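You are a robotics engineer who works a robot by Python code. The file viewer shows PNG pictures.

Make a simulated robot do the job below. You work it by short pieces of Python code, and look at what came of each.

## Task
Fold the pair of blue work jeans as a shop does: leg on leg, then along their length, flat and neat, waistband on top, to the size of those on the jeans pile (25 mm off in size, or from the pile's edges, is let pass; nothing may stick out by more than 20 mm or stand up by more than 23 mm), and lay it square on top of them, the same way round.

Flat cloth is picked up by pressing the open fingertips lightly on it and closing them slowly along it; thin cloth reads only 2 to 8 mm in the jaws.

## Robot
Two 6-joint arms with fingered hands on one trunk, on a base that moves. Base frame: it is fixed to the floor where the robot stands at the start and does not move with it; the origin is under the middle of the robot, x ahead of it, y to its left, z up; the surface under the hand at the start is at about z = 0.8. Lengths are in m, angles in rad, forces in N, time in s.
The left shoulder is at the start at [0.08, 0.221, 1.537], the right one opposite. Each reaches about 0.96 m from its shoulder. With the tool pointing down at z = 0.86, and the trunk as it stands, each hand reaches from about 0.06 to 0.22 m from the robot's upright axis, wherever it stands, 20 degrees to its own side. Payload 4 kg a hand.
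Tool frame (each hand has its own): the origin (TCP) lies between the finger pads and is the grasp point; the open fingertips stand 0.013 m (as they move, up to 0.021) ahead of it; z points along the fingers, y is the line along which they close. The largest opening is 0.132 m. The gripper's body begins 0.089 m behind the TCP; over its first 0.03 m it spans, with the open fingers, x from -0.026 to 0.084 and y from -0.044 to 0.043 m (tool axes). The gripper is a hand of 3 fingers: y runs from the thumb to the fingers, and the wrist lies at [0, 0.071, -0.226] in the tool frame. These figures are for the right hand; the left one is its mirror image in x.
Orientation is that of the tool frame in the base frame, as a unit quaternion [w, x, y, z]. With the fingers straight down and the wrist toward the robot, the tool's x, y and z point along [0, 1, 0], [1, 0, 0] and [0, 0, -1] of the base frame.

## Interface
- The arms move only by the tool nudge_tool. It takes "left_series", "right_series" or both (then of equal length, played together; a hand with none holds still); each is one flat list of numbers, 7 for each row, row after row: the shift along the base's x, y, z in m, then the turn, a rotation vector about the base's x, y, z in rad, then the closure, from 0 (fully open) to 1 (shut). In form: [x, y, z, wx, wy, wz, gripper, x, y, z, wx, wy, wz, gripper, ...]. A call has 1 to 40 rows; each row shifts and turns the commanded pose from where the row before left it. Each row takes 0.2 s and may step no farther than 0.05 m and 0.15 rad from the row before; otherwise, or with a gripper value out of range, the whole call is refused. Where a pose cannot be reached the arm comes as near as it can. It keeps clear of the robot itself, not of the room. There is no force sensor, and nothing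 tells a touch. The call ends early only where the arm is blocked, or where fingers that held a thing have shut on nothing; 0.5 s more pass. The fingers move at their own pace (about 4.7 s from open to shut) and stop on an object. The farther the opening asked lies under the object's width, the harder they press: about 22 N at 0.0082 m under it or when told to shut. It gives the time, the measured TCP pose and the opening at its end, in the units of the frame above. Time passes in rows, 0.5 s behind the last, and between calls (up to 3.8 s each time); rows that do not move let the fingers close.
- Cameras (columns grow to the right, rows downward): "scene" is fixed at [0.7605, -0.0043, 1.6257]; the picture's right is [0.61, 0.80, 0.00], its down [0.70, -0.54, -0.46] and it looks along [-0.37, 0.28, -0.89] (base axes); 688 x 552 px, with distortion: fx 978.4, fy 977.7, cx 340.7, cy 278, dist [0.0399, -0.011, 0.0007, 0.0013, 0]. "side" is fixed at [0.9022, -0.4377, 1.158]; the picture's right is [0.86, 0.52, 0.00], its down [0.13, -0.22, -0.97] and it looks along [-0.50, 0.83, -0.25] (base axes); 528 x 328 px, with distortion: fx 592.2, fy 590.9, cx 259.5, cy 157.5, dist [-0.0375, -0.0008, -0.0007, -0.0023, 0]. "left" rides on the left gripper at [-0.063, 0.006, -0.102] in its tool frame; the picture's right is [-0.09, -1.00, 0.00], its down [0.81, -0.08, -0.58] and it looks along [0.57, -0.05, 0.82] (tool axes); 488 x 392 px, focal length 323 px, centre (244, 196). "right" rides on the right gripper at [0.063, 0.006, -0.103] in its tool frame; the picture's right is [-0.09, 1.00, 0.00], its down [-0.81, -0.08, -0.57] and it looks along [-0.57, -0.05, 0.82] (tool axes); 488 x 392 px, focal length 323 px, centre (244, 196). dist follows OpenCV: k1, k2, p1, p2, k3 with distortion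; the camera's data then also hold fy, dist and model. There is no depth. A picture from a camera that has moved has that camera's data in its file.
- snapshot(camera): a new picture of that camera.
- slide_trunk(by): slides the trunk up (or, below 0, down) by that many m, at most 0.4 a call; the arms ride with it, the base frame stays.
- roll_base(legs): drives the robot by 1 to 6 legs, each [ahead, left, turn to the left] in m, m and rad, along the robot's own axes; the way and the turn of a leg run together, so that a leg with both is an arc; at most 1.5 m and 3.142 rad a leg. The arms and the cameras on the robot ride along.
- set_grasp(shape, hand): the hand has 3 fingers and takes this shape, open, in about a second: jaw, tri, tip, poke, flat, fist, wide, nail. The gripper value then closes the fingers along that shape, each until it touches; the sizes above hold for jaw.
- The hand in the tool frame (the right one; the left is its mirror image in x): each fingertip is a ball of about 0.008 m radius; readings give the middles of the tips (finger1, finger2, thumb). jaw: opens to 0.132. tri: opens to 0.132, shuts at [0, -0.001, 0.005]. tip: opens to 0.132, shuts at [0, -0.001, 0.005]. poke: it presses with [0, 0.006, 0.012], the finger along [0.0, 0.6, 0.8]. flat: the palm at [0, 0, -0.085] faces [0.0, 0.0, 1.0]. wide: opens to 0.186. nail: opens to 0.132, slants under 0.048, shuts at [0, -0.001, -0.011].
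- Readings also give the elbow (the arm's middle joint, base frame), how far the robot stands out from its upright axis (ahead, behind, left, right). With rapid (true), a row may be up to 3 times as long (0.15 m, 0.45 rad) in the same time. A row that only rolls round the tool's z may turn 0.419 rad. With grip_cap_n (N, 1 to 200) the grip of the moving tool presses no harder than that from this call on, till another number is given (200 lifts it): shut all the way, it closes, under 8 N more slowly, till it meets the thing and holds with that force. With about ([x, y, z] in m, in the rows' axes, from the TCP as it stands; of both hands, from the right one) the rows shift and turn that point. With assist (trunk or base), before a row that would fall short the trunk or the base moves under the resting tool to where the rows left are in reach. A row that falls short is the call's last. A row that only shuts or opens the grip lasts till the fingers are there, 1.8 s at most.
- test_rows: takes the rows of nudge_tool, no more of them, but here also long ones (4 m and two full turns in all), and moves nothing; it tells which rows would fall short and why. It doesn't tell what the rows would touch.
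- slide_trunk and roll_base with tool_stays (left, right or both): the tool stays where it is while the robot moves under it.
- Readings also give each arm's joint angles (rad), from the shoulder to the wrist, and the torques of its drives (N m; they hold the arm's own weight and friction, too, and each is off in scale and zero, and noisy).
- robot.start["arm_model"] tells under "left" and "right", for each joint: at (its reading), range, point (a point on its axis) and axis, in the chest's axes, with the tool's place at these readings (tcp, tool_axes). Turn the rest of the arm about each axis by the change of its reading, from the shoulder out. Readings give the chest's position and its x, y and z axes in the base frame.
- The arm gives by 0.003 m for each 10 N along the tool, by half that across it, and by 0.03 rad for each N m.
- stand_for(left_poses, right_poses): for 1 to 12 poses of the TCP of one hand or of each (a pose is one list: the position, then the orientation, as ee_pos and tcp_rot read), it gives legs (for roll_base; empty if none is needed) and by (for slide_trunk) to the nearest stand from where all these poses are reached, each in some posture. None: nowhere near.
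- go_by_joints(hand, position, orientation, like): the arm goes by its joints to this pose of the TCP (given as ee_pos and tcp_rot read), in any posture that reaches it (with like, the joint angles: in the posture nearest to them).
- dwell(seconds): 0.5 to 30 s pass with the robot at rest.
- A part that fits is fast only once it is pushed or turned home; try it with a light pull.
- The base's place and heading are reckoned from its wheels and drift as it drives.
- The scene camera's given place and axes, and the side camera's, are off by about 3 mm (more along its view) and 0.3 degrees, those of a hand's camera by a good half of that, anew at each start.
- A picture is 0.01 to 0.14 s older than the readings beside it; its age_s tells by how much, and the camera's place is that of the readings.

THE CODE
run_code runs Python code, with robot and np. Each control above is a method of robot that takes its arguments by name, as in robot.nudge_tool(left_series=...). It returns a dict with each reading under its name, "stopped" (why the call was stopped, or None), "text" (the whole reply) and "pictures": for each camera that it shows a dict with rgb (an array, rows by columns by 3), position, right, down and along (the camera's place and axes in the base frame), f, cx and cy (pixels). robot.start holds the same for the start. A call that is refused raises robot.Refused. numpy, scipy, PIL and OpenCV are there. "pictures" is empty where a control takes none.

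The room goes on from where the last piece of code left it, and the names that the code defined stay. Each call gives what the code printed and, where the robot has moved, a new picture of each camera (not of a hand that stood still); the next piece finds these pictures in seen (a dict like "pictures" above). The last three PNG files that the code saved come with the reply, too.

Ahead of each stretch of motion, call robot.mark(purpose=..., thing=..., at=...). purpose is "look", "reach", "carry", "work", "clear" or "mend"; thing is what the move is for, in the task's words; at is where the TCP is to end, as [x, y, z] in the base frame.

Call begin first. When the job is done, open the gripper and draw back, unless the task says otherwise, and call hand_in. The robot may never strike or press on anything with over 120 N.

Request:
begin()

```text
The code runs in /workdir/runs/start0.
t: 0.0
left_ee_pos: [0.7282, 0.2213, 1.0062]
left_tcp_rot: [0.175, 0.685, 0.685, 0.174]
left_grip_width: 0.1318
left_shape: jaw
left_fingertips: [[-0.0122, 0.0743, 0.0051], [0.0119, 0.0739, 0.0049], [0.0003, -0.0752, 0.0033]]
left_joint angles: [0.0, 0.641, 0.0, 0.99, 0.0, -1.824, 0.0]
left_joint torques: [-0.47, 18.82, -0.03, 6.28, -0.07, -0.16, -0.15]
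left_elbow: [0.334, 0.221, 1.259]
right_ee_pos: [0.5954, 0.0493, 0.999]
right_tcp_rot: [0.0, 0.707, 0.707, -0.001]
right_grip_width: 0.1318
right_shape: jaw
right_fingertips: [[0.012, 0.0739, 0.0052], [-0.0129, 0.074, 0.0052], [0.0006, -0.0754, 0.0041]]
right_joint angles: [-0.433, 0.871, 0.0, 0.522, 0.304, -2.023, 0.478]
right_joint torques: [-0.01, 30.76, -0.31, 7.0, -0.01, -0.44, -0.08]
right_elbow: [0.363, -0.09, 1.325]
trunk travel left (down, up): [-0.79, 0.05]
robot x, y, heading: [-0.002, -0.0017, 0.003]
stands out: [0.81, 0.29, 0.29, 0.32]
chest position: [0.0056, 0.0012, 1.5371]
chest axes: [[1.0, 0.0, -0.0037], [0.0, 1.0, -0.0008], [0.0037, 0.0008, 1.0]]
at 0 s; pictures: scene, right, left, side
```

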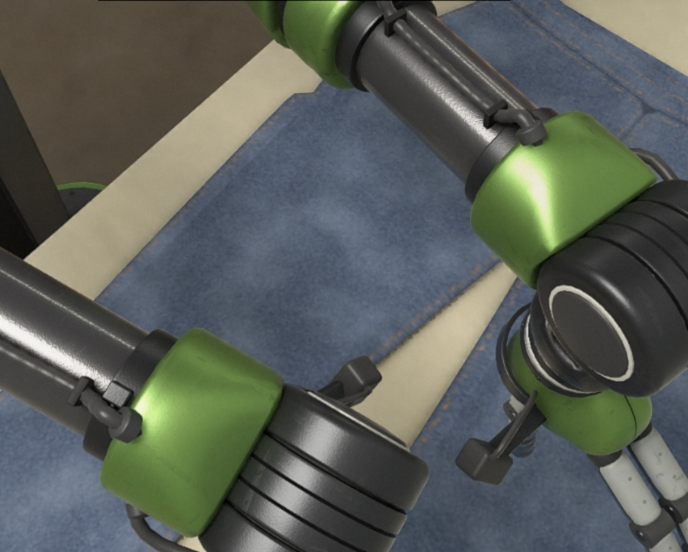

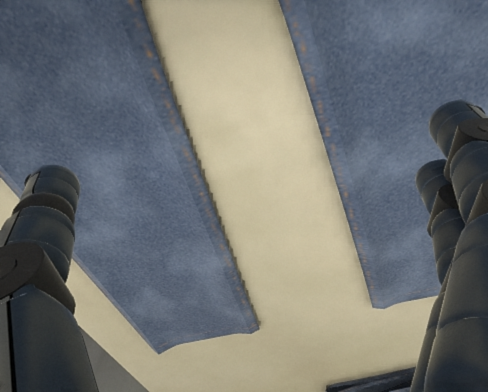

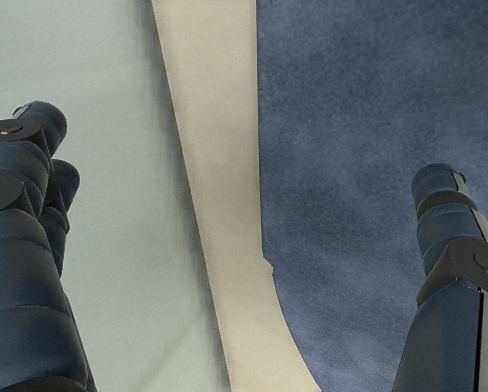

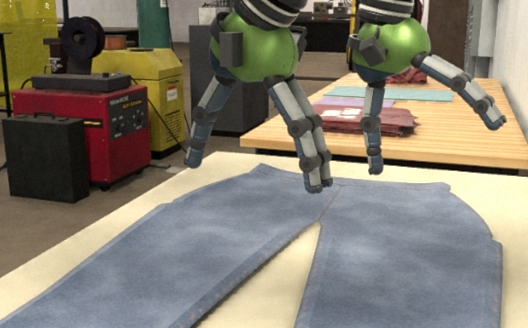

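```python
import json
s=robot.start
for k,v in s.items():
    if k not in('pictures',): print(k, v)
for c,p in s['pictures'].items():
    print(c,{k:(v if k!='rgb' else v.shape) for k,v in p.items()})
print([m for m in dir(robot) if not m.startswith('_')])
```

```text
stopped None
text t: 0.0
left_ee_pos: [0.7282, 0.2213, 1.0062]
left_tcp_rot: [0.175, 0.685, 0.685, 0.174]
left_grip_width: 0.1318
left_shape: jaw
left_fingertips: [[-0.0122, 0.0743, 0.0051], [0.0119, 0.0739, 0.0049], [0.0003, -0.0752, 0.0033]]
left_joint angles: [0.0, 0.641, 0.0, 0.99, 0.0, -1.824, 0.0]
left_joint torques: [-0.47, 18.82, -0.03, 6.28, -0.07, -0.16, -0.15]
left_elbow: [0.334, 0.221, 1.259]
right_ee_pos: [0.5954, 0.0493, 0.999]
right_tcp_rot: [0.0, 0.707, 0.707, -0.001]
right_grip_width: 0.1318
right_shape: jaw
right_fingertips: [[0.012, 0.0739, 0.0052], [-0.0129, 0.074, 0.0052], [0.0006, -0.0754, 0.0041]]
right_joint angles: [-0.433, 0.871, 0.0, 0.522, 0.304, -2.023, 0.478]
right_joint torques: [-0.01, 30.76, -0.31, 7.0, -0.01, -0.44, -0.08]
right_elbow: [0.363, -0.09, 1.325]
trunk travel left (down, up): [-0.79, 0.05]
robot x, y, heading: [-0.002, -0.0017, 0.003]
stands out: [0.81, 0.29, 0.29, 0.32]
chest position: [0.0056, 0.0012, 1.5371]
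chest axes: [[1.0, 0.0, -0.0037], [0.0, 1.0, -0.0008], [0.0037, 0.0008, 1.0]]
t 0.0
left_ee_pos [0.7282, 0.2213, 1.0062]
left_tcp_rot [0.175, 0.685, 0.685, 0.174]
left_grip_width 0.1318
left_shape jaw
left_fingertips [[-0.0122, 0.0743, 0.0051], [0.0119, 0.0739, 0.0049], [0.0003, -0.0752, 0.0033]]
left_joint angles [0.0, 0.641, 0.0, 0.99, 0.0, -1.824, 0.0]
left_joint torques [-0.47, 18.82, -0.03, 6.28, -0.07, -0.16, -0.15]
left_elbow [0.334, 0.221, 1.259]
right_ee_pos [0.5954, 0.0493, 0.999]
right_tcp_rot [0.0, 0.707, 0.707, -0.001]
right_grip_width 0.1318
right_shape jaw
right_fingertips [[0.012, 0.0739, 0.0052], [-0.0129, 0.074, 0.0052], [0.0006, -0.0754, 0.0041]]
right_joint angles [-0.433, 0.871, 0.0, 0.522, 0.304, -2.023, 0.478]
right_joint torques [-0.01, 30.76, -0.31, 7.0, -0.01, -0.44, -0.08]
right_elbow [0.363, -0.09, 1.325]
trunk travel left (down, up) [-0.79, 0.05]
robot x, y, heading [-0.002, -0.0017, 0.003]
stands out [0.81, 0.29, 0.29, 0.32]
chest position [0.0056, 0.0012, 1.5371]
chest axes [[1.0, 0.0, -0.0037], [0.0, 1.0, -0.0008], [0.0037, 0.0008, 1.0]]
arm_model {'left': {'at': [-0.00035, 0.63966, 0.0, 0.98873, 0.0, -1.82474, -0.00017], 'range': [[-1.8675, 1.8675], [-1.15192, 2.16421], [0.0, 0.0], [0.03491, 2.56563], [-2.86234, 2.86234], [-2.00713, 2.00713], [-3.00197, 3.00197]], 'point': [[0.074, 0.2195, 0.1042], [0.0744, 0.2196, 0.0006], [0.1419, 0.2197, -0.0894], [0.3297, 0.2197, -0.2767], [0.4413, 0.2197, -0.3078], [0.6734, 0.2196, -0.2935], [0.66, 0.2197, -0.3623]], 'axis': [[-0.0037, -0.0008, 1.0], [-0.0004, -1.0, -0.0008], [0.0, 0.0, 0.0], [-0.0004, -1.0, -0.0008], [-0.9981, 0.0004, -0.0614], [-0.0004, -1.0, -0.0008], [0.1913, -0.0009, 0.9815]], 'slides': [False, False, False, False, False, False, False], 'tcp': [0.7208, 0.2198, -0.5252], 'tool_axes':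 [[0.0006, 1.0, 0.0008], [0.8749, -0.0009, 0.4844], [0.4844, 0.0004, -0.8749]]}, 'right': {'at': [-0.43371, 0.87162, 0.0, 0.52133, 0.30369, -2.02319, 0.4777], 'range': [[-1.8675, 1.8675], [-1.15192, 2.16421], [0.0, 0.0], [0.03491, 2.56563], [-2.86234, 2.86234], [-2.00713, 2.00713], [-3.00197, 3.00197]], 'point': [[0.074, -0.2221, 0.1039], [0.0744, -0.222, 0.0002], [0.1528, -0.1858, -0.0718], [0.3578, -0.091, -0.2109], [0.4496, -0.0485, -0.2672], [0.6575, 0.0477, -0.3075], [0.6128, 0.0477, -0.3614]], 'axis': [[0.0037, 0.0008, -1.0], [0.4202, -0.9074, 0.0008], [0.0, 0.0, 0.0], [0.4202, -0.9074, 0.0008], [0.8938, 0.4137, -0.1733], [0.354, -0.8879, -0.2938], [-0.6384, 0.0001, -0.7697]], 'slides': [False, False, False, False, False, False, False], 'tcp': [0.5881, 0.0477, -0.5336], 'tool_axes': [[-0.0002, 1.0, 0.0003], [1.0, 0.0001, 0.0057], [0.0057, 0.0003, -1.0]]}}
scene {'position': array([ 0.7605, -0.0043,  1.6257]), 'right': array([0.6059, 0.7955, 0.    ]), 'down': array([ 0.7046, -0.5367, -0.4643]), 'along': array([-0.3693,  0.2813, -0.8857]), 'f': 978.4, 'cx': 340.7, 'cy': 278.0, 'fy': 977.7, 'dist': array([ 0.0399, -0.011 ,  0.0007,  0.0013,  0.    ]), 'model': 'radial', 'age_s': 0.03, 'rgb': (552, 688, 3)}
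right {'position': array([0.6011, 0.1121, 1.1003]), 'right': array([ 0.9958, -0.0916, -0.0015]), 'down': array([-0.0741, -0.8148,  0.575 ]), 'along': array([-0.0538, -0.5725, -0.8181]), 'f': 323.0, 'cx': 244.0, 'cy': 196.0, 'age_s': 0.048, 'rgb': (392, 488, 3)}
left {'position': array([0.6835, 0.1587, 1.0988]), 'right': array([-0.8746, -0.0925, -0.4759]), 'down': array([-0.3416,  0.814 ,  0.4697]), 'along': array([ 0.344 ,  0.5733, -0.7436]), 'f': 323.0, 'cx': 244.0, 'cy': 196.0, 'age_s': 0.023, 'rgb': (392, 488, 3)}
side {'position': array([ 0.9022, -0.4377,  1.158 ]), 'right': array([0.8563, 0.5164, 0.    ]), 'down': array([ 0.1305, -0.2163, -0.9676]), 'along': array([-0.4997,  0.8285, -0.2526]), 'f': 592.2, 'cx': 259.5, 'cy': 157.5, 'fy': 590.9, 'dist': array([-0.0375, -0.0008, -0.0007, -0.0023,  0.    ]), 'model': 'radial', 'age_s': 0.055, 'rgb': (328, 528, 3)}
['Refused', 'start']
at 0 s; pictures: none, as the robot has not moved
```

```python
import cv2
from PIL import Image, ImageDraw
from scipy.spatial.transform import Rotation as Rot
def camR(p): return np.array([p['right'],p['down'],p['along']],float)
def proj(p,P):
    P=np.atleast_2d(np.asarray(P,float)); q=(P-np.array(p['position']))@camR(p).T
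    x=q[:,0]/q[:,2]; y=q[:,1]/q[:,2]
    if 'dist' in p and p['dist'] is not None:
        k1,k2,p1,p2,k3=p['dist']; r2=x*x+y*y
        ok=r2<1.5
        rad=1+k1*r2+k2*r2**2+k3*r2**3
        x,y=x*rad+2*p1*x*y+p2*(r2+2*x*x), y*rad+p1*(r2+2*y*y)+2*p2*x*y
        x=np.where(ok,x,1e3)
    u=p['f']*x+p['cx']; v=p.get('fy',p['f'])*y+p['cy']
    u=np.where(q[:,2]>0.01,u,-1e4)
    return np.stack([u,v],1)
def ray(p,uv):
    uv=np.atleast_2d(np.asarray(uv,float))
    K=np.array([[p['f'],0,p['cx']],[0,p.get('fy',p['f']),p['cy']],[0,0,1]])
    d=np.array(p['dist'],float) if 'dist' in p and p['dist'] is not None else np.zeros(5)
    n=cv2.undistortPoints(uv.reshape(-1,1,2),K,d).reshape(-1,2)
    r=np.c_[n,np.ones(len(n))]@camR(p)
    return r/np.linalg.norm(r,axis=1,keepdims=True)
def bp(p,uv,z=0.8):
    r=ray(p,uv); o=np.array(p['position']); t=(z-o[2])/r[:,2]
    return o+r*t[:,None]
def tri(obs):
    A=np.zeros((3,3));b=np.zeros(3)
    for p,uv in obs:
        r=ray(p,uv)[0];M=np.eye(3)-np.outer(r,r);A+=M;b+=M@np.array(p['position'])
    X=np.linalg.solve(A,b)
    return X,[np.round(proj(p,X)[0]-np.array(uv),1) for p,uv in obs]
def ortho(p,z=0.8,xr=(0.1,1.1),yr=(-0.9,0.9),res=0.002,grid=0.1):
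    # image: columns = -y (left of image = +y), rows = -x (top = +x)
    ys=np.arange(yr[1],yr[0],-res); xs=np.arange(xr[1],xr[0],-res)
    Y,X=np.meshgrid(ys,xs)
    uv=proj(p,np.c_[X.ravel(),Y.ravel(),np.full(X.size,z)]).astype(np.float32)
    im=cv2.remap(np.ascontiguousarray(p['rgb']),uv[:,0].reshape(X.shape),uv[:,1].reshape(X.shape),cv2.INTER_LINEAR)
    if grid:
        ov=im.copy()
        for x in np.arange(np.ceil(xr[0]/grid)*grid,xr[1],grid):
            r=int(round((xr[1]-x)/res)); cv2.line(ov,(0,r),(im.shape[1],r),(255,255,0),1)
        for y in np.arange(np.ceil(yr[0]/grid)*grid,yr[1],grid):
            c=int(round((yr[1]-y)/res)); cv2.line(ov,(c,0),(c,im.shape[0]),(255,255,0),1)
        im=cv2.addWeighted(ov,0.35,im,0.65,0)
        for x in np.arange(np.ceil(xr[0]/grid)*grid,xr[1],grid):
            r=int(round((xr[1]-x)/res)); cv2.putText(im,'%.2f'%x,(0,r-2),cv2.FONT_HERSHEY_SIMPLEX,0.35,(255,60,60),1)
        for y in np.arange(np.ceil(yr[0]/grid)*grid,yr[1],grid):
            c=int(round((yr[1]-y)/res)); cv2.putText(im,'%.2f'%y,(c+1,10),cv2.FONT_HERSHEY_SIMPLEX,0.35,(255,60,60),1)
    return im
def save(im,n): Image.fromarray(im).save(n)
def up(p,k=2,box=None):
    im=p['rgb']
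    if box: im=im[box[1]:box[3],box[0]:box[2]]
    return cv2.resize(np.ascontiguousarray(im),None,fx=k,fy=k,interpolation=cv2.INTER_CUBIC)
P0=robot.start['pictures']
save(np.vstack([ortho(P0['scene']),ortho(P0['side'])]),'o1.png')
save(np.vstack([ortho(P0['right']),ortho(P0['left'])]),'o2.png')
save(up(P0['side'],3),'s.png')
```

```text
at 0 s; pictures: o1.png, o2.png, s.png
```

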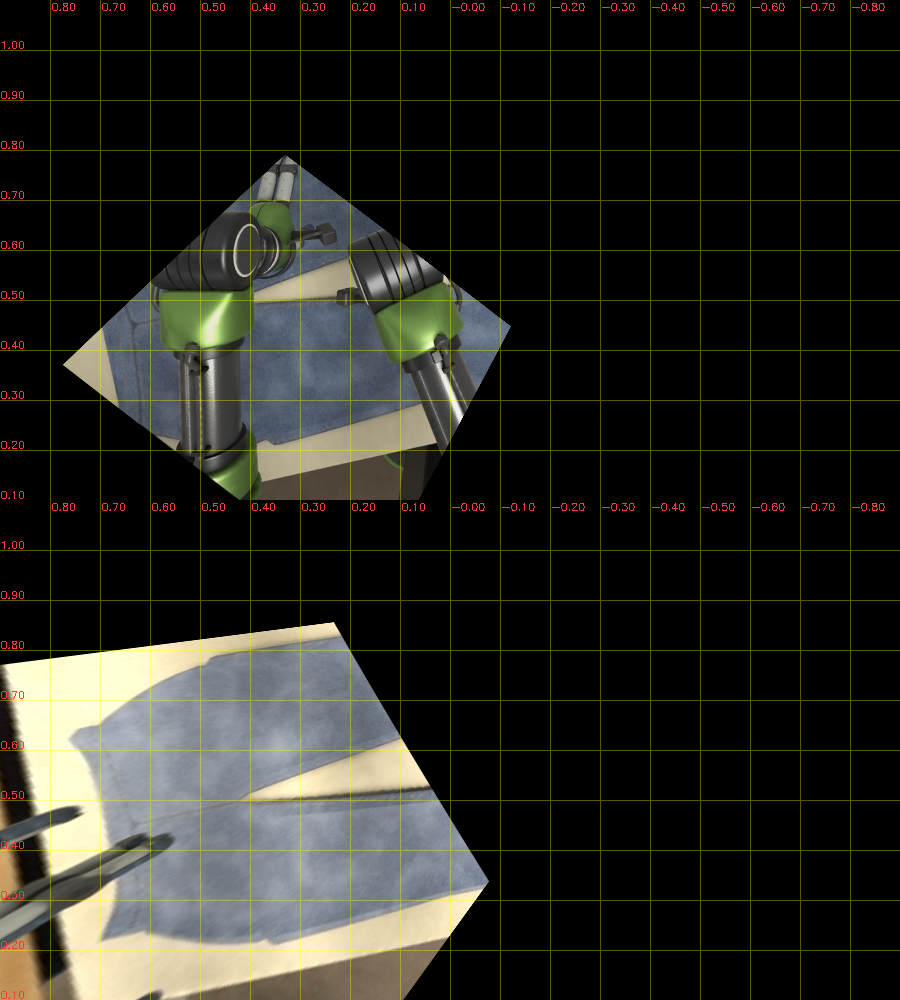

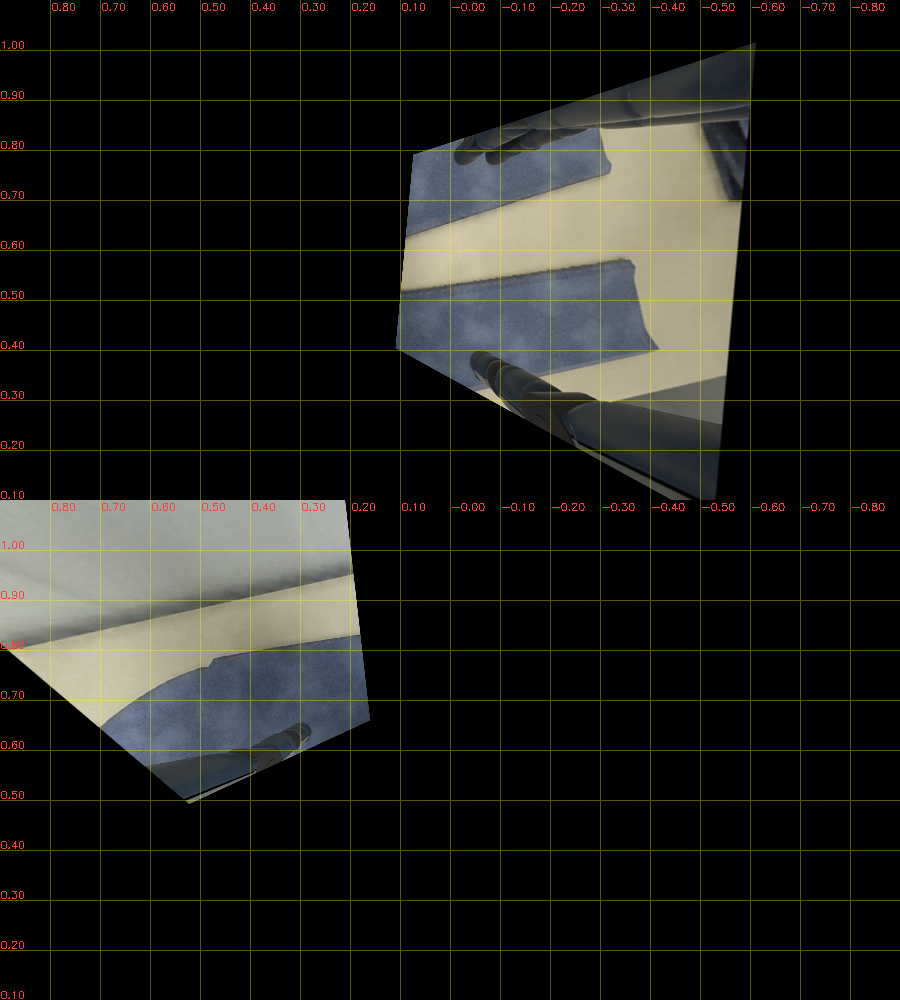

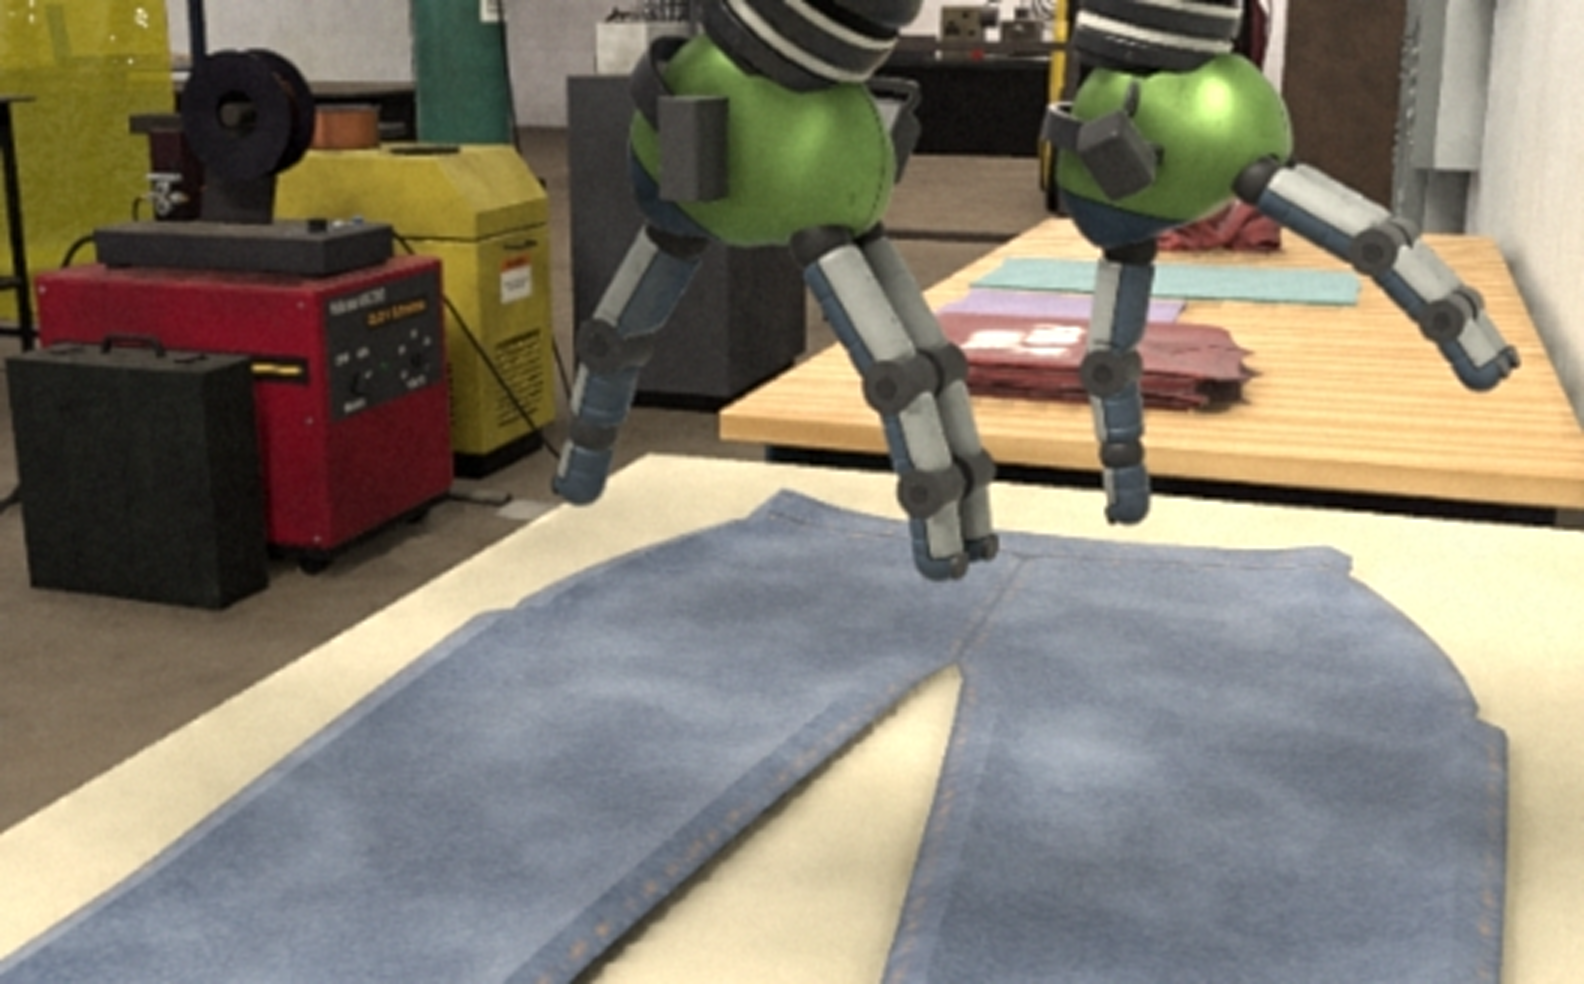

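```python
save(up(P0['right'],3),'a.png'); save(up(P0['scene'],2),'b.png'); save(up(P0['left'],3),'c.png')
```

```text
at 0 s; pictures: a.png, b.png, c.png
```

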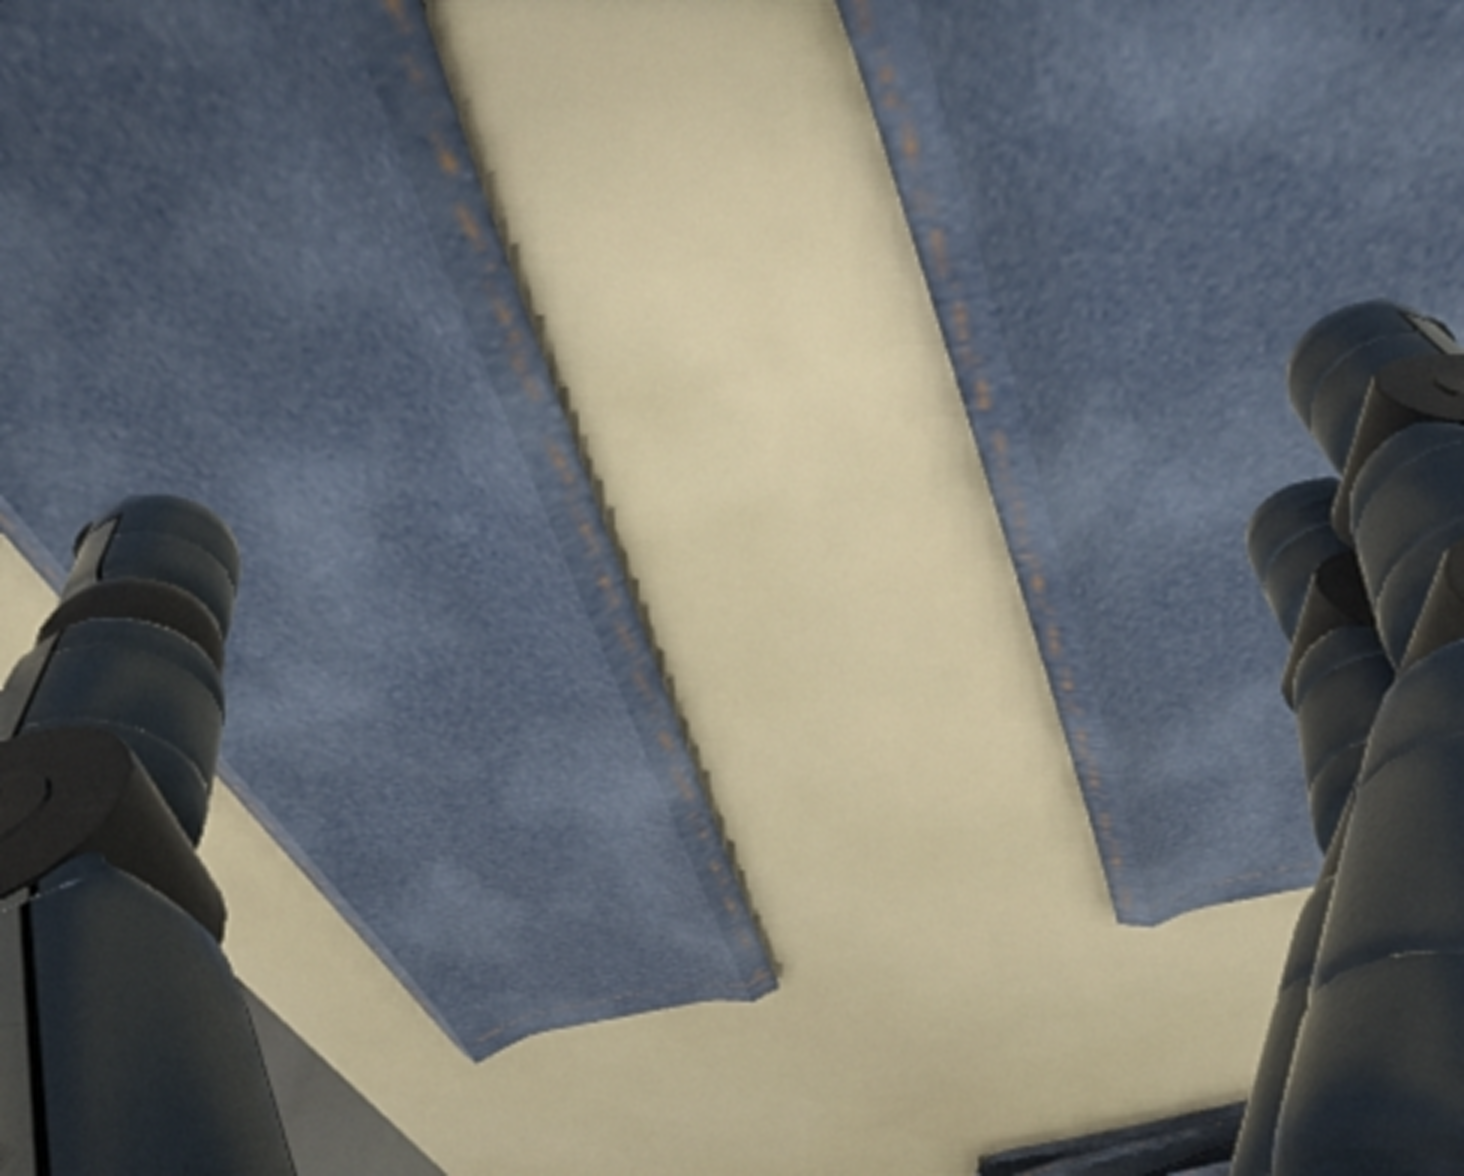

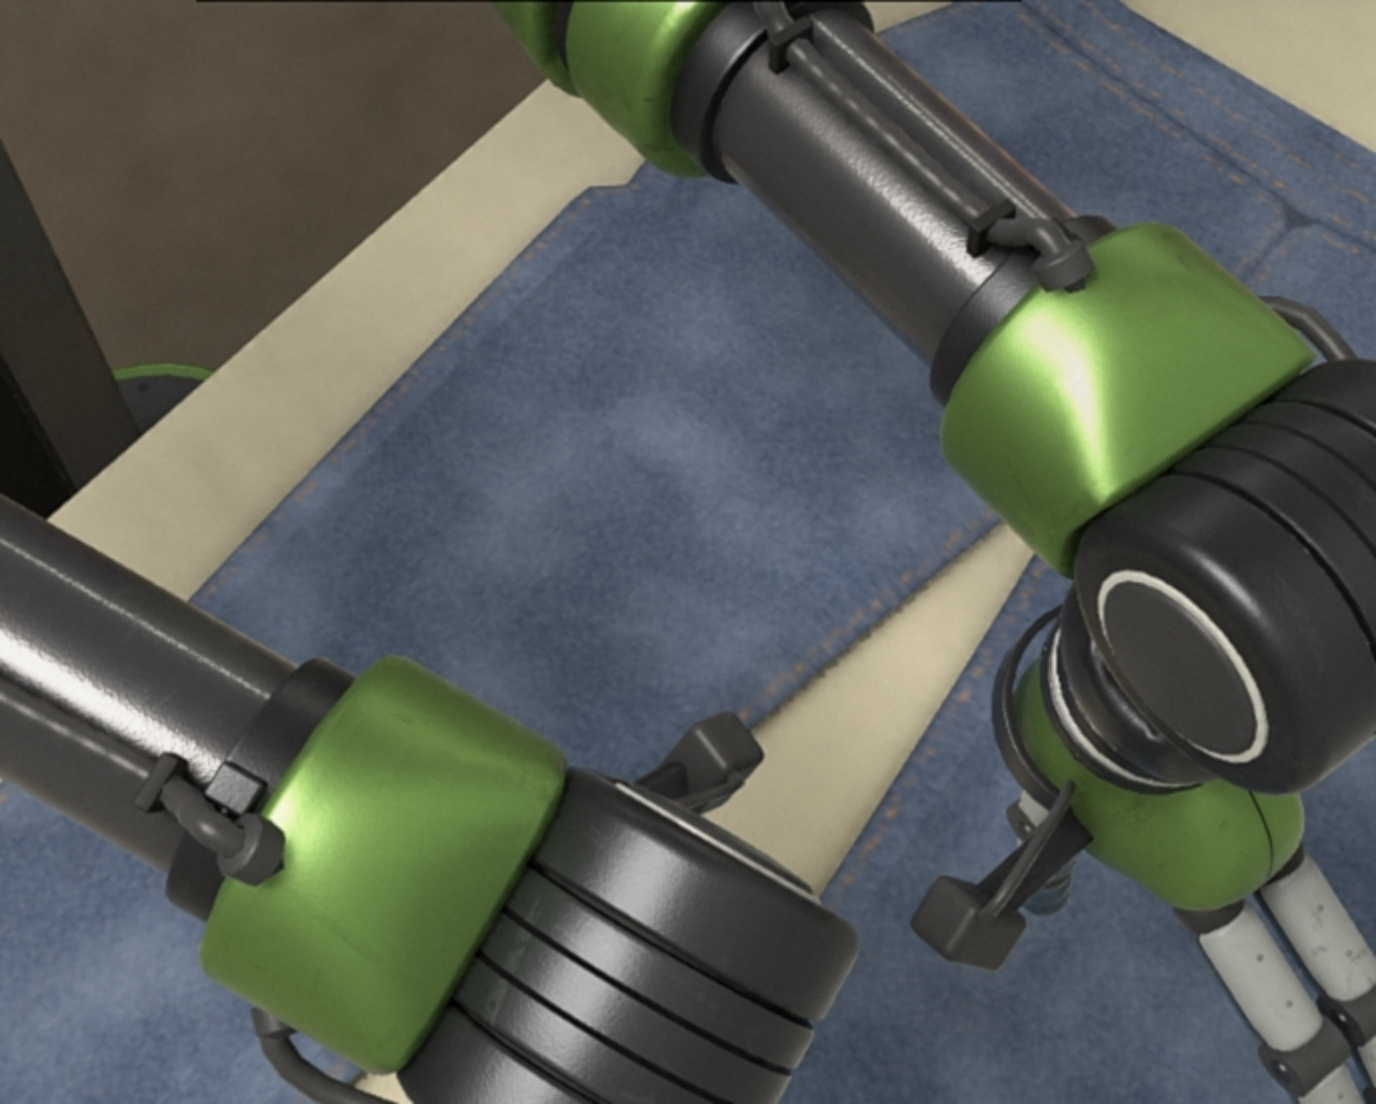

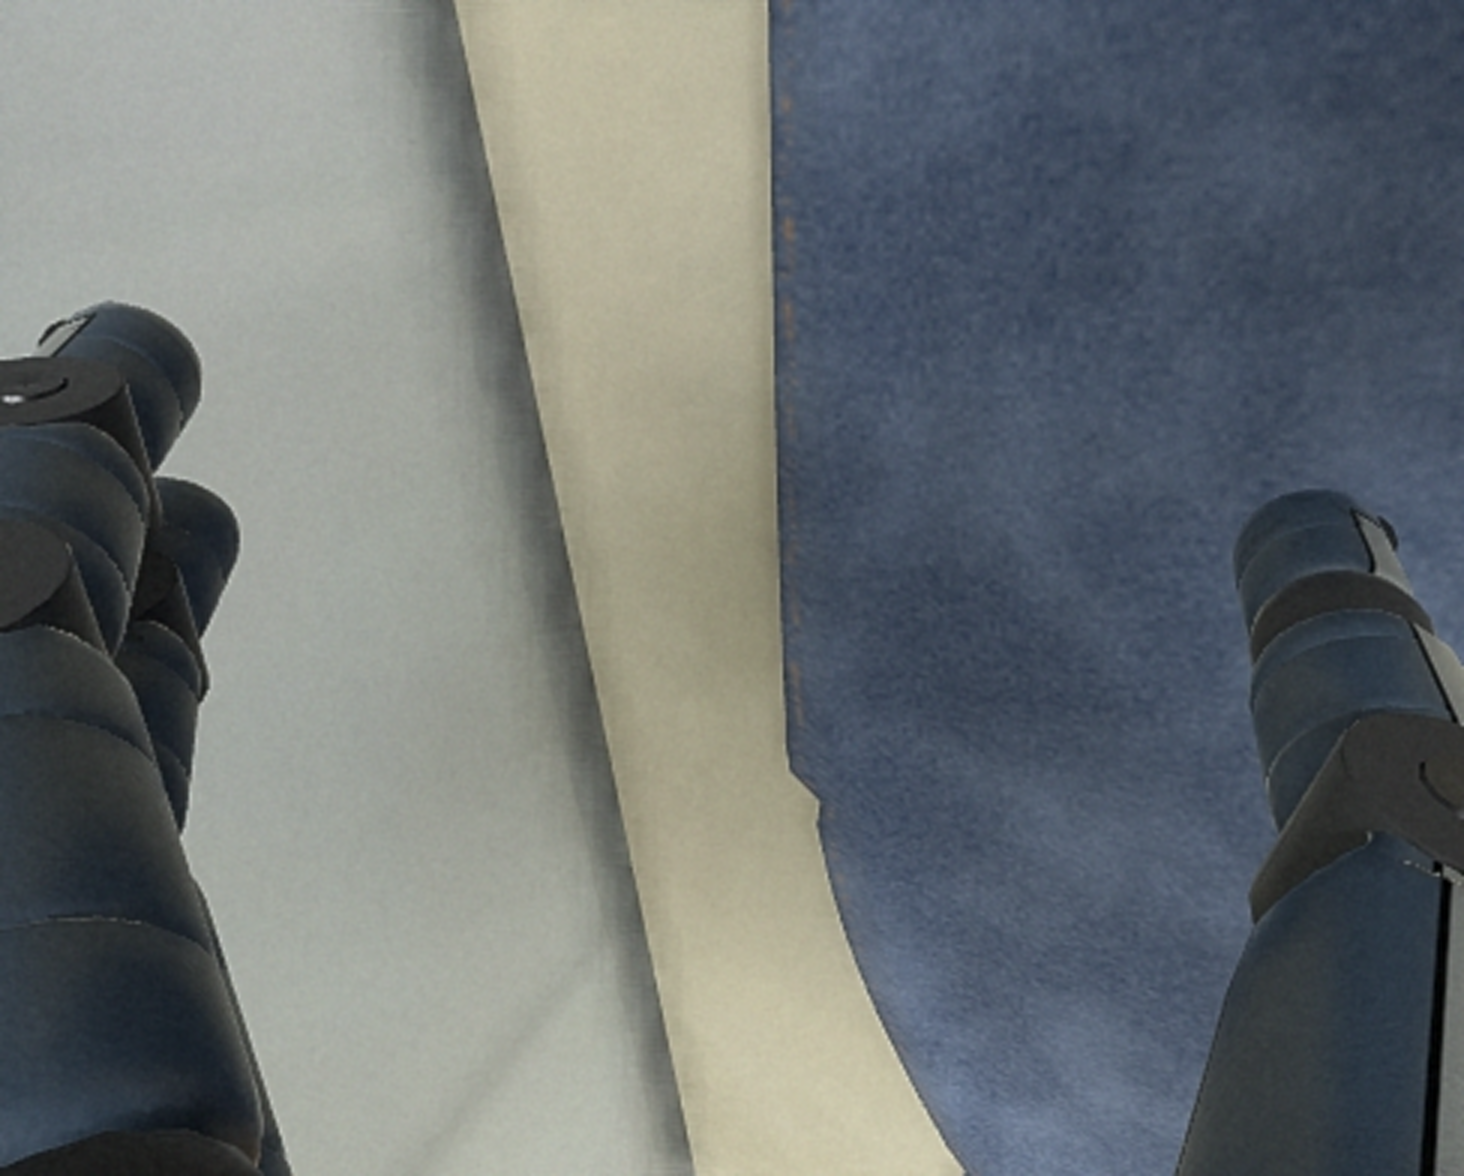

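```python
np.set_printoptions(precision=4,suppress=True,linewidth=150)
def U(u,v,k,box=(0,0)): return ((u+0.5)/k-0.5+box[0],(v+0.5)/k-0.5+box[1])
print('near notch',tri([(P0['scene'],U(588,187,2)),(P0['side'],U(475,616,3))]))
print('far notch',tri([(P0['left'],U(789,768,3)),(P0['side'],U(1504,732,3))]))
print('waist c',tri([(P0['scene'],U(1295,218,2)),(P0['side'],U(1025,558,3))]))
for z in (0.8,):
  print('table near', bp(P0['scene'],[U(545,82,2),U(50,518,2)],z), bp(P0['side'],[U(648,455,3),U(0,832,3),U(1584,530,3)],z), bp(P0['right'],[U(235,975,3),U(447,1175,3)],z))
  print('table far', bp(P0['left'],[U(456,0,3),U(693,1175,3)],z))
  print('hems', bp(P0['right'],[U(477,1062,3),U(540,1032,3),U(755,1000,3),U(779,986,3),U(1117,920,3),U(1153,926,3),U(1310,887,3),U(980,1160,3),U(1245,1100,3)],z))
  print('side', bp(P0['side'],[U(783,490,3),U(750,520,3),U(1030,533,3),U(1325,546,3),U(1351,556,3),U(1350,575,3),U(958,662,3),U(1504,732,3),U(475,616,3)],z))
```

```text
near notch (array([0.2072, 0.3533, 0.7962]), [array([-0.8, -0.3]), array([0.5, 0.1])])
far notch (array([0.7857, 0.474 , 0.7999]), [array([-1.2,  0.3]), array([-1. ,  0.6])])
waist c (array([0.4504, 0.6342, 0.798 ]), [array([0.1, 0.1]), array([-0.1,  0. ])])
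table near [[0.1387 0.3755 0.8   ]
 [0.2157 0.0293 0.8   ]] [[0.069  0.7323 0.8   ]
 [0.2249 0.0052 0.8   ]
 [0.7719 0.8964 0.8   ]] [[ 0.2973 -0.3218  0.8   ]
 [ 0.3503 -0.5514  0.8   ]]
table far [[0.9517 0.1938 0.8   ]
 [0.8014 0.8851 0.8   ]]
hems [[ 0.4037 -0.4169  0.8   ]
 [ 0.4463 -0.3894  0.8   ]
 [ 0.5684 -0.3691  0.8   ]
 [ 0.5821 -0.3573  0.8   ]
 [ 0.7534 -0.316   0.8   ]
 [ 0.772  -0.3225  0.8   ]
 [ 0.8426 -0.2983  0.8   ]
 [ 0.699  -0.5615  0.8   ]
 [ 0.8534 -0.4997  0.8   ]]
side [[0.2223 0.6947 0.8   ]
 [0.2448 0.6109 0.8   ]
 [0.4322 0.685  0.8   ]
 [0.6208 0.7609 0.8   ]
 [0.6422 0.7464 0.8   ]
 [0.6521 0.7033 0.8   ]
 [0.5    0.4254 0.8   ]
 [0.7866 0.4768 0.8   ]
 [0.2132 0.3451 0.8   ]]
at 0 s; pictures: none, as the robot has not moved
```

```python
from scipy.optimize import least_squares
TH=np.radians(12.3); A=np.array([np.cos(TH),np.sin(TH),0]); B=np.array([-np.sin(TH),np.cos(TH),0]); Z=np.array([0,0,1.])
def W(a,b,z=0.8): return a*A+b*B+z*Z
def T(P): P=np.asarray(P,float); return np.stack([P@A,P@B,P[...,2]],-1)
AM=robot.start['arm_model']; JI=[0,1,3,4,5,6]
def rodr(ax,t):
    ax=np.asarray(ax,float); ax=ax/np.linalg.norm(ax); K=np.array([[0,-ax[2],ax[1]],[ax[2],0,-ax[0]],[-ax[1],ax[0],0]])
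    return np.eye(3)+np.sin(t)*K+(1-np.cos(t))*K@K
def fk(h,q,full=False):
    m=AM[h]; R=np.eye(3); t=np.zeros(3); pts=[]
    for j,qi in zip(JI,q):
        p=np.array(m['point'][j]); pts.append(R@p+t)
        Rj=rodr(m['axis'][j],qi-m['at'][j]); t=R@(p-Rj@p)+t; R=R@Rj
    P=R@np.array(m['tcp'])+t; Rt=R@np.array(m['tool_axes']).T
    return (P,Rt,pts) if full else (P,Rt)
def lims(h): r=np.array(AM[h]['range'])[JI]; return r[:,0],r[:,1]
def chest(x,y,hd,z): return np.array([x,y,z]),rodr(Z,hd)
def ik(h,P,R,ch,q0,bounded=True):
    c,Rc=ch; Pl=Rc.T@(P-c); Rl=Rc.T@R; lo,hi=lims(h)
    def f(q):
        p,r=fk(h,q); return np.r_[p-Pl,0.2*Rot.from_matrix(r@Rl.T).as_rotvec()]
    if bounded: s=least_squares(f,np.clip(q0,lo+1e-3,hi-1e-3),bounds=(lo,hi),xtol=1e-5,ftol=1e-6,max_nfev=40)
    else: s=least_squares(f,q0,method='lm',max_nfev=200)
    return s.x,np.linalg.norm(s.fun)
def q2R(q): return Rot.from_quat([q[1],q[2],q[3],q[0]]).as_matrix()
def R2q(R): q=Rot.from_matrix(R).as_quat(); return [q[3],q[0],q[1],q[2]]
RD=np.array([[0,1,0],[1,0,0],[0,0,-1.]]).T
def Rdown(yaw,lean=0,roll=0):
    # tool y points along heading yaw (base); lean>0: fingers lean toward tool y
    return rodr(Z,yaw)@rodr([0,1,0],-lean)@rodr([1,0,0],roll)@RD
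for h in('left','right'):
    q=np.array(robot.start[h+'_joint angles'])[JI]; p,r=fk(h,q); print(p+[0.0056,0.0012,1.5371],robot.start[h+'_ee_pos'])
# reach map, right hand, tool down, for yaw and chest height
qR=np.array(robot.start['right_joint angles'])[JI]; qL=np.array(robot.start['left_joint angles'])[JI]
for cz in (1.537,1.40,1.3,1.2,1.1):
  for yaw in (0,45,90,135,-45,-90,-135):
    row=''
    for d in np.arange(0.2,0.96,0.05):
        q,e=ik('right',np.array([d,-0.22,0.81]),Rdown(np.radians(yaw)),chest(0,0,0,cz),np.array([0,0.6,1.0,0,-1.5,np.radians(yaw)*0.9]))
        if e>0.003:
            q,e=ik('right',np.array([d,-0.22,0.81]),Rdown(np.radians(yaw)),chest(0,0,0,cz),np.array([0,0.6,1.0,0,-1.5,-np.radians(yaw)*0.9]))
        row+='#' if e<0.003 else '.'
    print(cz,'%5d'%yaw,row)
```

```text
[0.7276 0.2212 1.0133] [0.7282, 0.2213, 1.0062]
[0.5938 0.0485 1.0033] [0.5954, 0.0493, 0.999]
1.537     0 #######.........
1.537    45 #######.........
1.537    90 ########........
1.537   135 #########.......
1.537   -45 #######.........
1.537   -90 ########........
1.537  -135 #########.......
1.4     0 ................
1.4    45 ........#.......
1.4    90 ##########......
1.4   135 ###########.....
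1.4   -45 ........#.......
1.4   -90 ##########......
1.4  -135 ###########.....
1.3     0 ................
1.3    45 ................
1.3    90 .....######.....
1.3   135 ############....
1.3   -45 ................
1.3   -90 .....######.....
1.3  -135 ############....
1.2     0 ................
1.2    45 ................
1.2    90 .........###....
1.2   135 ...##########...
1.2   -45 ................
1.2   -90 .........###....
1.2  -135 ...##########...
1.1     0 ................
1.1    45 ................
1.1    90 ...........#....
1.1   135 .......######...
1.1   -45 ................
1.1   -90 ...........#....
1.1  -135 .......######...
at 0 s; pictures: none, as the robot has not moved
```

```python
last=dict(robot.start)
cmd={h:[np.array(last[h+'_ee_pos']),q2R(last[h+'_tcp_rot']),0.0] for h in('left','right')}
def RT(yaw,lean=0,roll=0): return Rdown(TH+np.radians(yaw),np.radians(lean),np.radians(roll))
def slerp(R0,R1,s): return Rot.from_rotvec(s*Rot.from_matrix(R1@R0.T).as_rotvec()).as_matrix()@R0
def ease(n):
    t=np.linspace(0,1,n+1)[1:]; return 0.5*t+0.5*(0.5-0.5*np.cos(np.pi*t))
def line(st,P,R,g,n):
    return [(st[0]+(P-st[0])*s,slerp(st[1],R,s),g) for s in ease(n)]
def torows(st,seq):
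    rows=[];p,r=st[0],st[1]
    for P,R,g in seq:
        rows+=list(P-p)+list(Rot.from_matrix(R@r.T).as_rotvec())+[float(g)];p,r=P,R
    return [float(x) for x in rows]
def mx(rows):
    r=np.array(rows).reshape(-1,7); return round(np.linalg.norm(r[:,:3],axis=1).max(),4),round(np.linalg.norm(r[:,3:6],axis=1).max(),3)
def test(L=None,R=None):
    kw={}
    if L: kw['left_series']=torows(cmd['left'],L); print('L',len(L),mx(kw['left_series']))
    if R: kw['right_series']=torows(cmd['right'],R); print('R',len(R),mx(kw['right_series']))
    r=robot.test_rows(**kw); print(r['text']); return r
def status(r):
    print('t',r['t'],'stopped',r['stopped'],'base',r['robot x, y, heading'],'chest',r['chest position'])
    for h in('left','right'):
        p=np.array(r[h+'_ee_pos']); e=Rot.from_matrix(q2R(r[h+'_tcp_rot'])@cmd[h][1].T).as_rotvec()
        print(h,'abz',T(p),'err',T(p-cmd[h][0]),'rot',e.round(3),'w',r[h+'_grip_width'],'q',r[h+'_joint angles'],'\n   tq',r[h+'_joint torques'],'tips',r[h+'_fingertips'])
def go(L=None,R=None,quiet=False,**kw):
    global last
    if L: kw['left_series']=torows(cmd['left'],L)
    if R: kw['right_series']=torows(cmd['right'],R)
    r=robot.nudge_tool(**kw); last=r
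    if L: cmd['left']=list(L[-1])
    if R: cmd['right']=list(R[-1])
    if not quiet or r['stopped']: status(r)
    if r['stopped']: print(r['text'])
    return r
def campose(h,P,R):
    s=1 if h=='right' else -1
    p0=P0[h]; R0=q2R(robot.start[h+'_tcp_rot']); t0=np.array(robot.start[h+'_ee_pos'])
    D=R@R0.T
    return dict(position=P+D@(p0['position']-t0),right=D@p0['right'],down=D@p0['down'],along=D@p0['along'],f=323.,cx=244.,cy=196.)
Pl=W(0.63,-0.56,1.17); Rl=RT(0,15,-18)
print(Rl[:,2]@A,Rl[:,2]@B)
c=campose('right',Pl,Rl)
print(proj(c,[W(0.56,-0.69,.85),W(0.88,-0.65,.85),W(0.62,-1.05,.85),W(0.94,-1.0,.85),W(0.65,-1.25,.85)]))
seq=line(cmd['right'],Pl,Rl,0,17); test(R=seq)
```

```text
0.2461515393860416 -0.3090169943749474
[[127.4751  76.8569]
 [367.2713 -12.2964]
 [217.3074 218.6394]
 [357.4777 163.286 ]
 [239.6195 256.1128]]
R 17 (np.float64(0.0387), np.float64(0.033))
right hand would fall short: row 1, 2, 3, 4, 5, 6, 7, 8, 9, 10, 11, 12, 13, 14, 15, 16, 17 (row 1: joint 5 at its end (1 is at the shoulder); short by 0.013 m and 0.017 rad; the last pose is in reach with the trunk moved by 0.05 m; with assist the robot looks for a place from which the rows are in reach)
right fingertips at the last pose, as now bent (base frame): [[0.803, -0.389, 1.183], [0.806, -0.412, 1.19], [0.663, -0.431, 1.148]]
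at 0 s; pictures: scene, side
```

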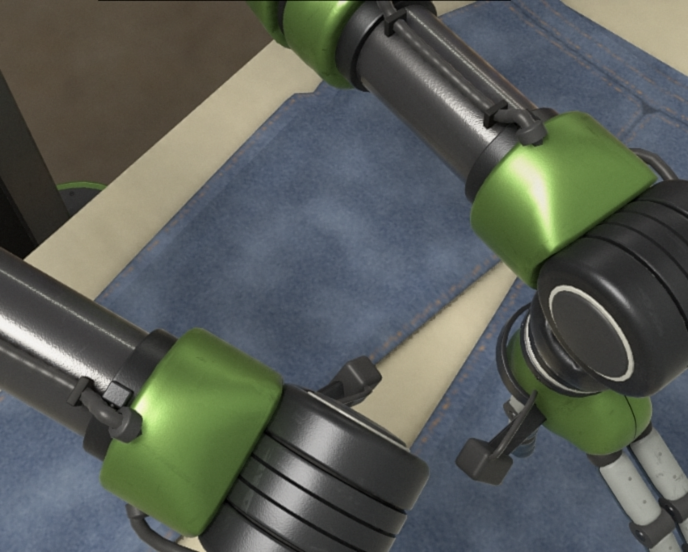

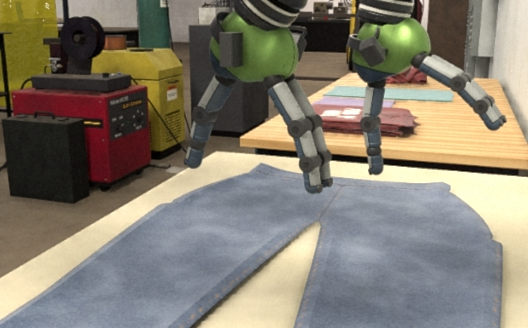

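```python
def curch(r=None):
    r=r or last; return np.array(r['chest position']),np.array(r['chest axes']).T
def curq(h): return np.array(last[h+'_joint angles'])[JI]
def simq(h,seq,ch=None,q=None,pr=True,step=1):
    ch=ch or curch(); q=curq(h) if q is None else q; out=[];worst=0
    for i,(P,R,g) in enumerate(seq):
        q,e=ik(h,P+[0,0,0.003],R,ch,q); out.append(q); worst=max(worst,e)
        if pr and (i%step==0 or i==len(seq)-1): print(i,q.round(2),'%.4f'%e)
    return np.array(out),worst
Pl=W(0.60,-0.50,1.15); Rl=RT(0,27,-14)
c=campose('right',Pl,Rl)
print(proj(c,[W(0.56,-0.69,.85),W(0.88,-0.65,.85),W(0.62,-1.05,.85),W(0.94,-1.0,.85),W(0.65,-1.25,.85)]))
st=cmd['right']; n=17
seq=[(st[0]+(Pl-st[0])*s,slerp(st[1],Rl,1-(1-(i+1)/n)**2),0) for i,s in enumerate(ease(n))]
simq('right',seq,step=2); test(R=seq);
```

```text
[[125.5162 153.1648]
 [322.4072  53.0333]
 [210.4729 264.4566]
 [329.2502 191.4342]
 [232.7153 295.6102]]
0 [-0.43  0.89  0.5   0.25 -2.01  0.46] 0.0082
2 [-0.4   0.89  0.52  0.14 -2.01  0.41] 0.0286
4 [-0.34  0.91  0.5   0.03 -2.01  0.34] 0.0497
6 [-0.26  0.98  0.42 -0.06 -2.01  0.24] 0.0683
8 [-0.16  1.04  0.36 -0.14 -2.01  0.12] 0.0817
10 [-0.05  0.42  1.54 -0.25 -2.01 -0.14] 0.0486
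12 [ 0.04  0.46  1.54 -0.29 -2.01 -0.26] 0.0436
14 [ 0.12  0.51  1.51 -0.31 -2.01 -0.35] 0.0389
16 [ 0.17  0.55  1.47 -0.32 -2.01 -0.41] 0.0360
R 17 (np.float64(0.0338), np.float64(0.063))
right hand would fall short: row 1, 2, 3, 4, 5, 6, 7, 8, 9, 10, 11, 12, 13, 14, 15, 16, 17 (row 1: joint 5 at its end (1 is at the shoulder); short by 0.014 m and 0.052 rad; no clear posture reaches the last pose from here; it does with the base 0.0 m ahead and 0.2 to the left; it does with the tool turned by [0.017, -0.262, 0.052] rad about the base axes; with assist the robot looks for a place from which the rows are in reach)
right fingertips at the last pose, as now bent (base frame): [[0.756, -0.337, 1.178], [0.759, -0.36, 1.183], [0.627, -0.377, 1.114]]
at 0 s; pictures: scene, side
```

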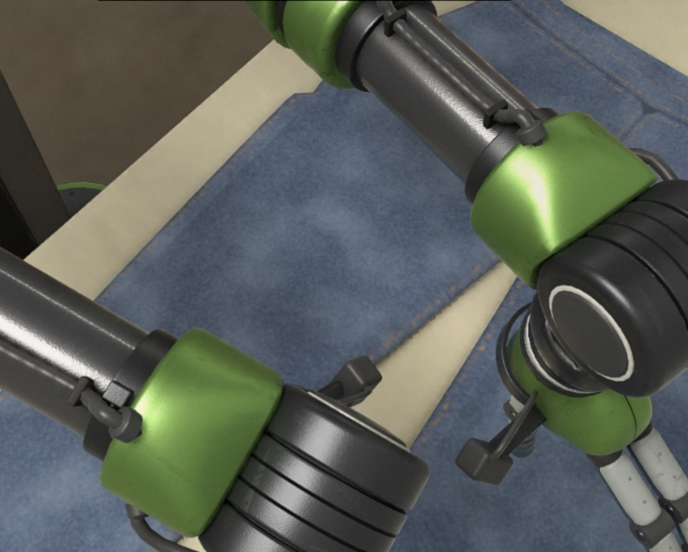

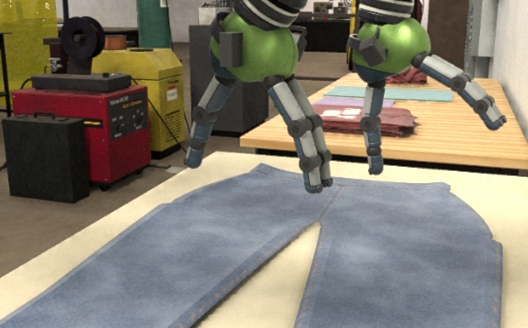

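```python
pts=[W(0.56,-0.69,.85),W(0.88,-0.65,.85),W(0.62,-1.05,.85),W(0.94,-1.0,.85),W(0.65,-1.25,.85)]
for (a,b,z,yaw,lean,roll) in [(0.58,-0.5,1.1,0,35,-14),(0.58,-0.52,1.12,10,38,-20),(0.6,-0.55,1.1,0,33,-25),(0.6,-0.55,1.12,20,32,-20),(0.6,-0.56,1.12,-15,40,-22),(0.6,-0.58,1.13,-25,45,-15),(0.6,-0.58,1.13,-35,48,-10)]:
    Pl=W(a,b,z); Rl=RT(yaw,lean,roll); c=campose('right',Pl,Rl)
    q,e=ik('right',Pl,Rl,curch(),np.array([0.1,0.5,1.3,0,-1.7,0]))
    print((a,b,z,yaw,lean,roll),q.round(2),round(e,4),T(c['position']),proj(c,pts).round().ravel())
```

```text
(0.58, -0.5, 1.1, 0, 35, -14) [ 0.2   0.45  1.53 -0.23 -1.99 -0.36] 0.0 [ 0.5368 -0.4147  1.1714] [125. 183. 317.  59. 213. 285. 324. 195. 235. 312.]
(0.58, -0.52, 1.12, 10, 38, -20) [ 0.24  0.43  1.61 -0.27 -1.92 -0.51] 0.0 [ 0.5233 -0.435   1.1816] [ 73. 155. 279.  49. 163. 275. 278. 189. 184. 305.]
(0.6, -0.55, 1.1, 0, 33, -25) [ 0.19  0.54  1.36 -0.39 -1.9  -0.27] 0.0 [ 0.569  -0.4504  1.1579] [ 89. 114. 323. -39. 203. 225. 323. 133. 227. 251.]
(0.6, -0.55, 1.12, 20, 32, -20) [ 0.27  0.55  1.42 -0.32 -1.87 -0.74] 0.0 [ 0.5357 -0.4739  1.1856] [ 40. 124. 283.  67. 120. 283. 259. 214. 137. 322.]
(0.6, -0.56, 1.12, -15, 40, -22) [ 0.2   0.55  1.39 -0.31 -1.92 -0.01] 0.0 [ 0.5852 -0.4566  1.1776] [  87.  113.  281. -117.  229.  196.  330.   75.  261.  215.]
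(0.6, -0.58, 1.13, -25, 45, -15) [ 0.25  0.55  1.42 -0.21 -1.88  0.08] 0.0 [ 0.5879 -0.4786  1.1917] [  74.  127.  233. -140.  236.  193.  321.   55.  273.  210.]
(0.6, -0.58, 1.13, -35, 48, -10) [ 0.25  0.53  1.44 -0.16 -1.85  0.22] 0.0 [ 0.5944 -0.4792  1.1937] [  81.  141.  201. -156.  249.  184.  319.   31.  288.  195.]
at 0 s; pictures: none, as the robot has not moved
```

```python
Pl=W(0.58,-0.54,1.12); Rl=RT(8,34,-20)
st=cmd['right']; n=16
seq=[(st[0]+(Pl-st[0])*s,slerp(st[1],Rl,1-(1-(i+1)/n)**2),0) for i,s in enumerate(ease(n))]
r=test(R=seq)
if 'fall short' not in r['text']:
    robot.mark(purpose='look',thing='jeans pile',at=list(Pl))
    r=go(R=seq)
```

```text
R 16 (np.float64(0.0382), np.float64(0.087))
right hand would fall short: row 1, 2, 3, 4, 5, 6, 7, 8, 9, 10, 11, 12, 13, 14, 15, 16 (row 1: joint 5 at its end (1 is at the shoulder); short by 0.016 m and 0.087 rad; another posture of the arm reaches the last pose; with assist the robot looks for a place from which the rows are in reach)
right fingertips at the last pose, as now bent (base frame): [[0.738, -0.373, 1.156], [0.741, -0.396, 1.163], [0.623, -0.427, 1.077]]
at 0 s; pictures: scene, side
```

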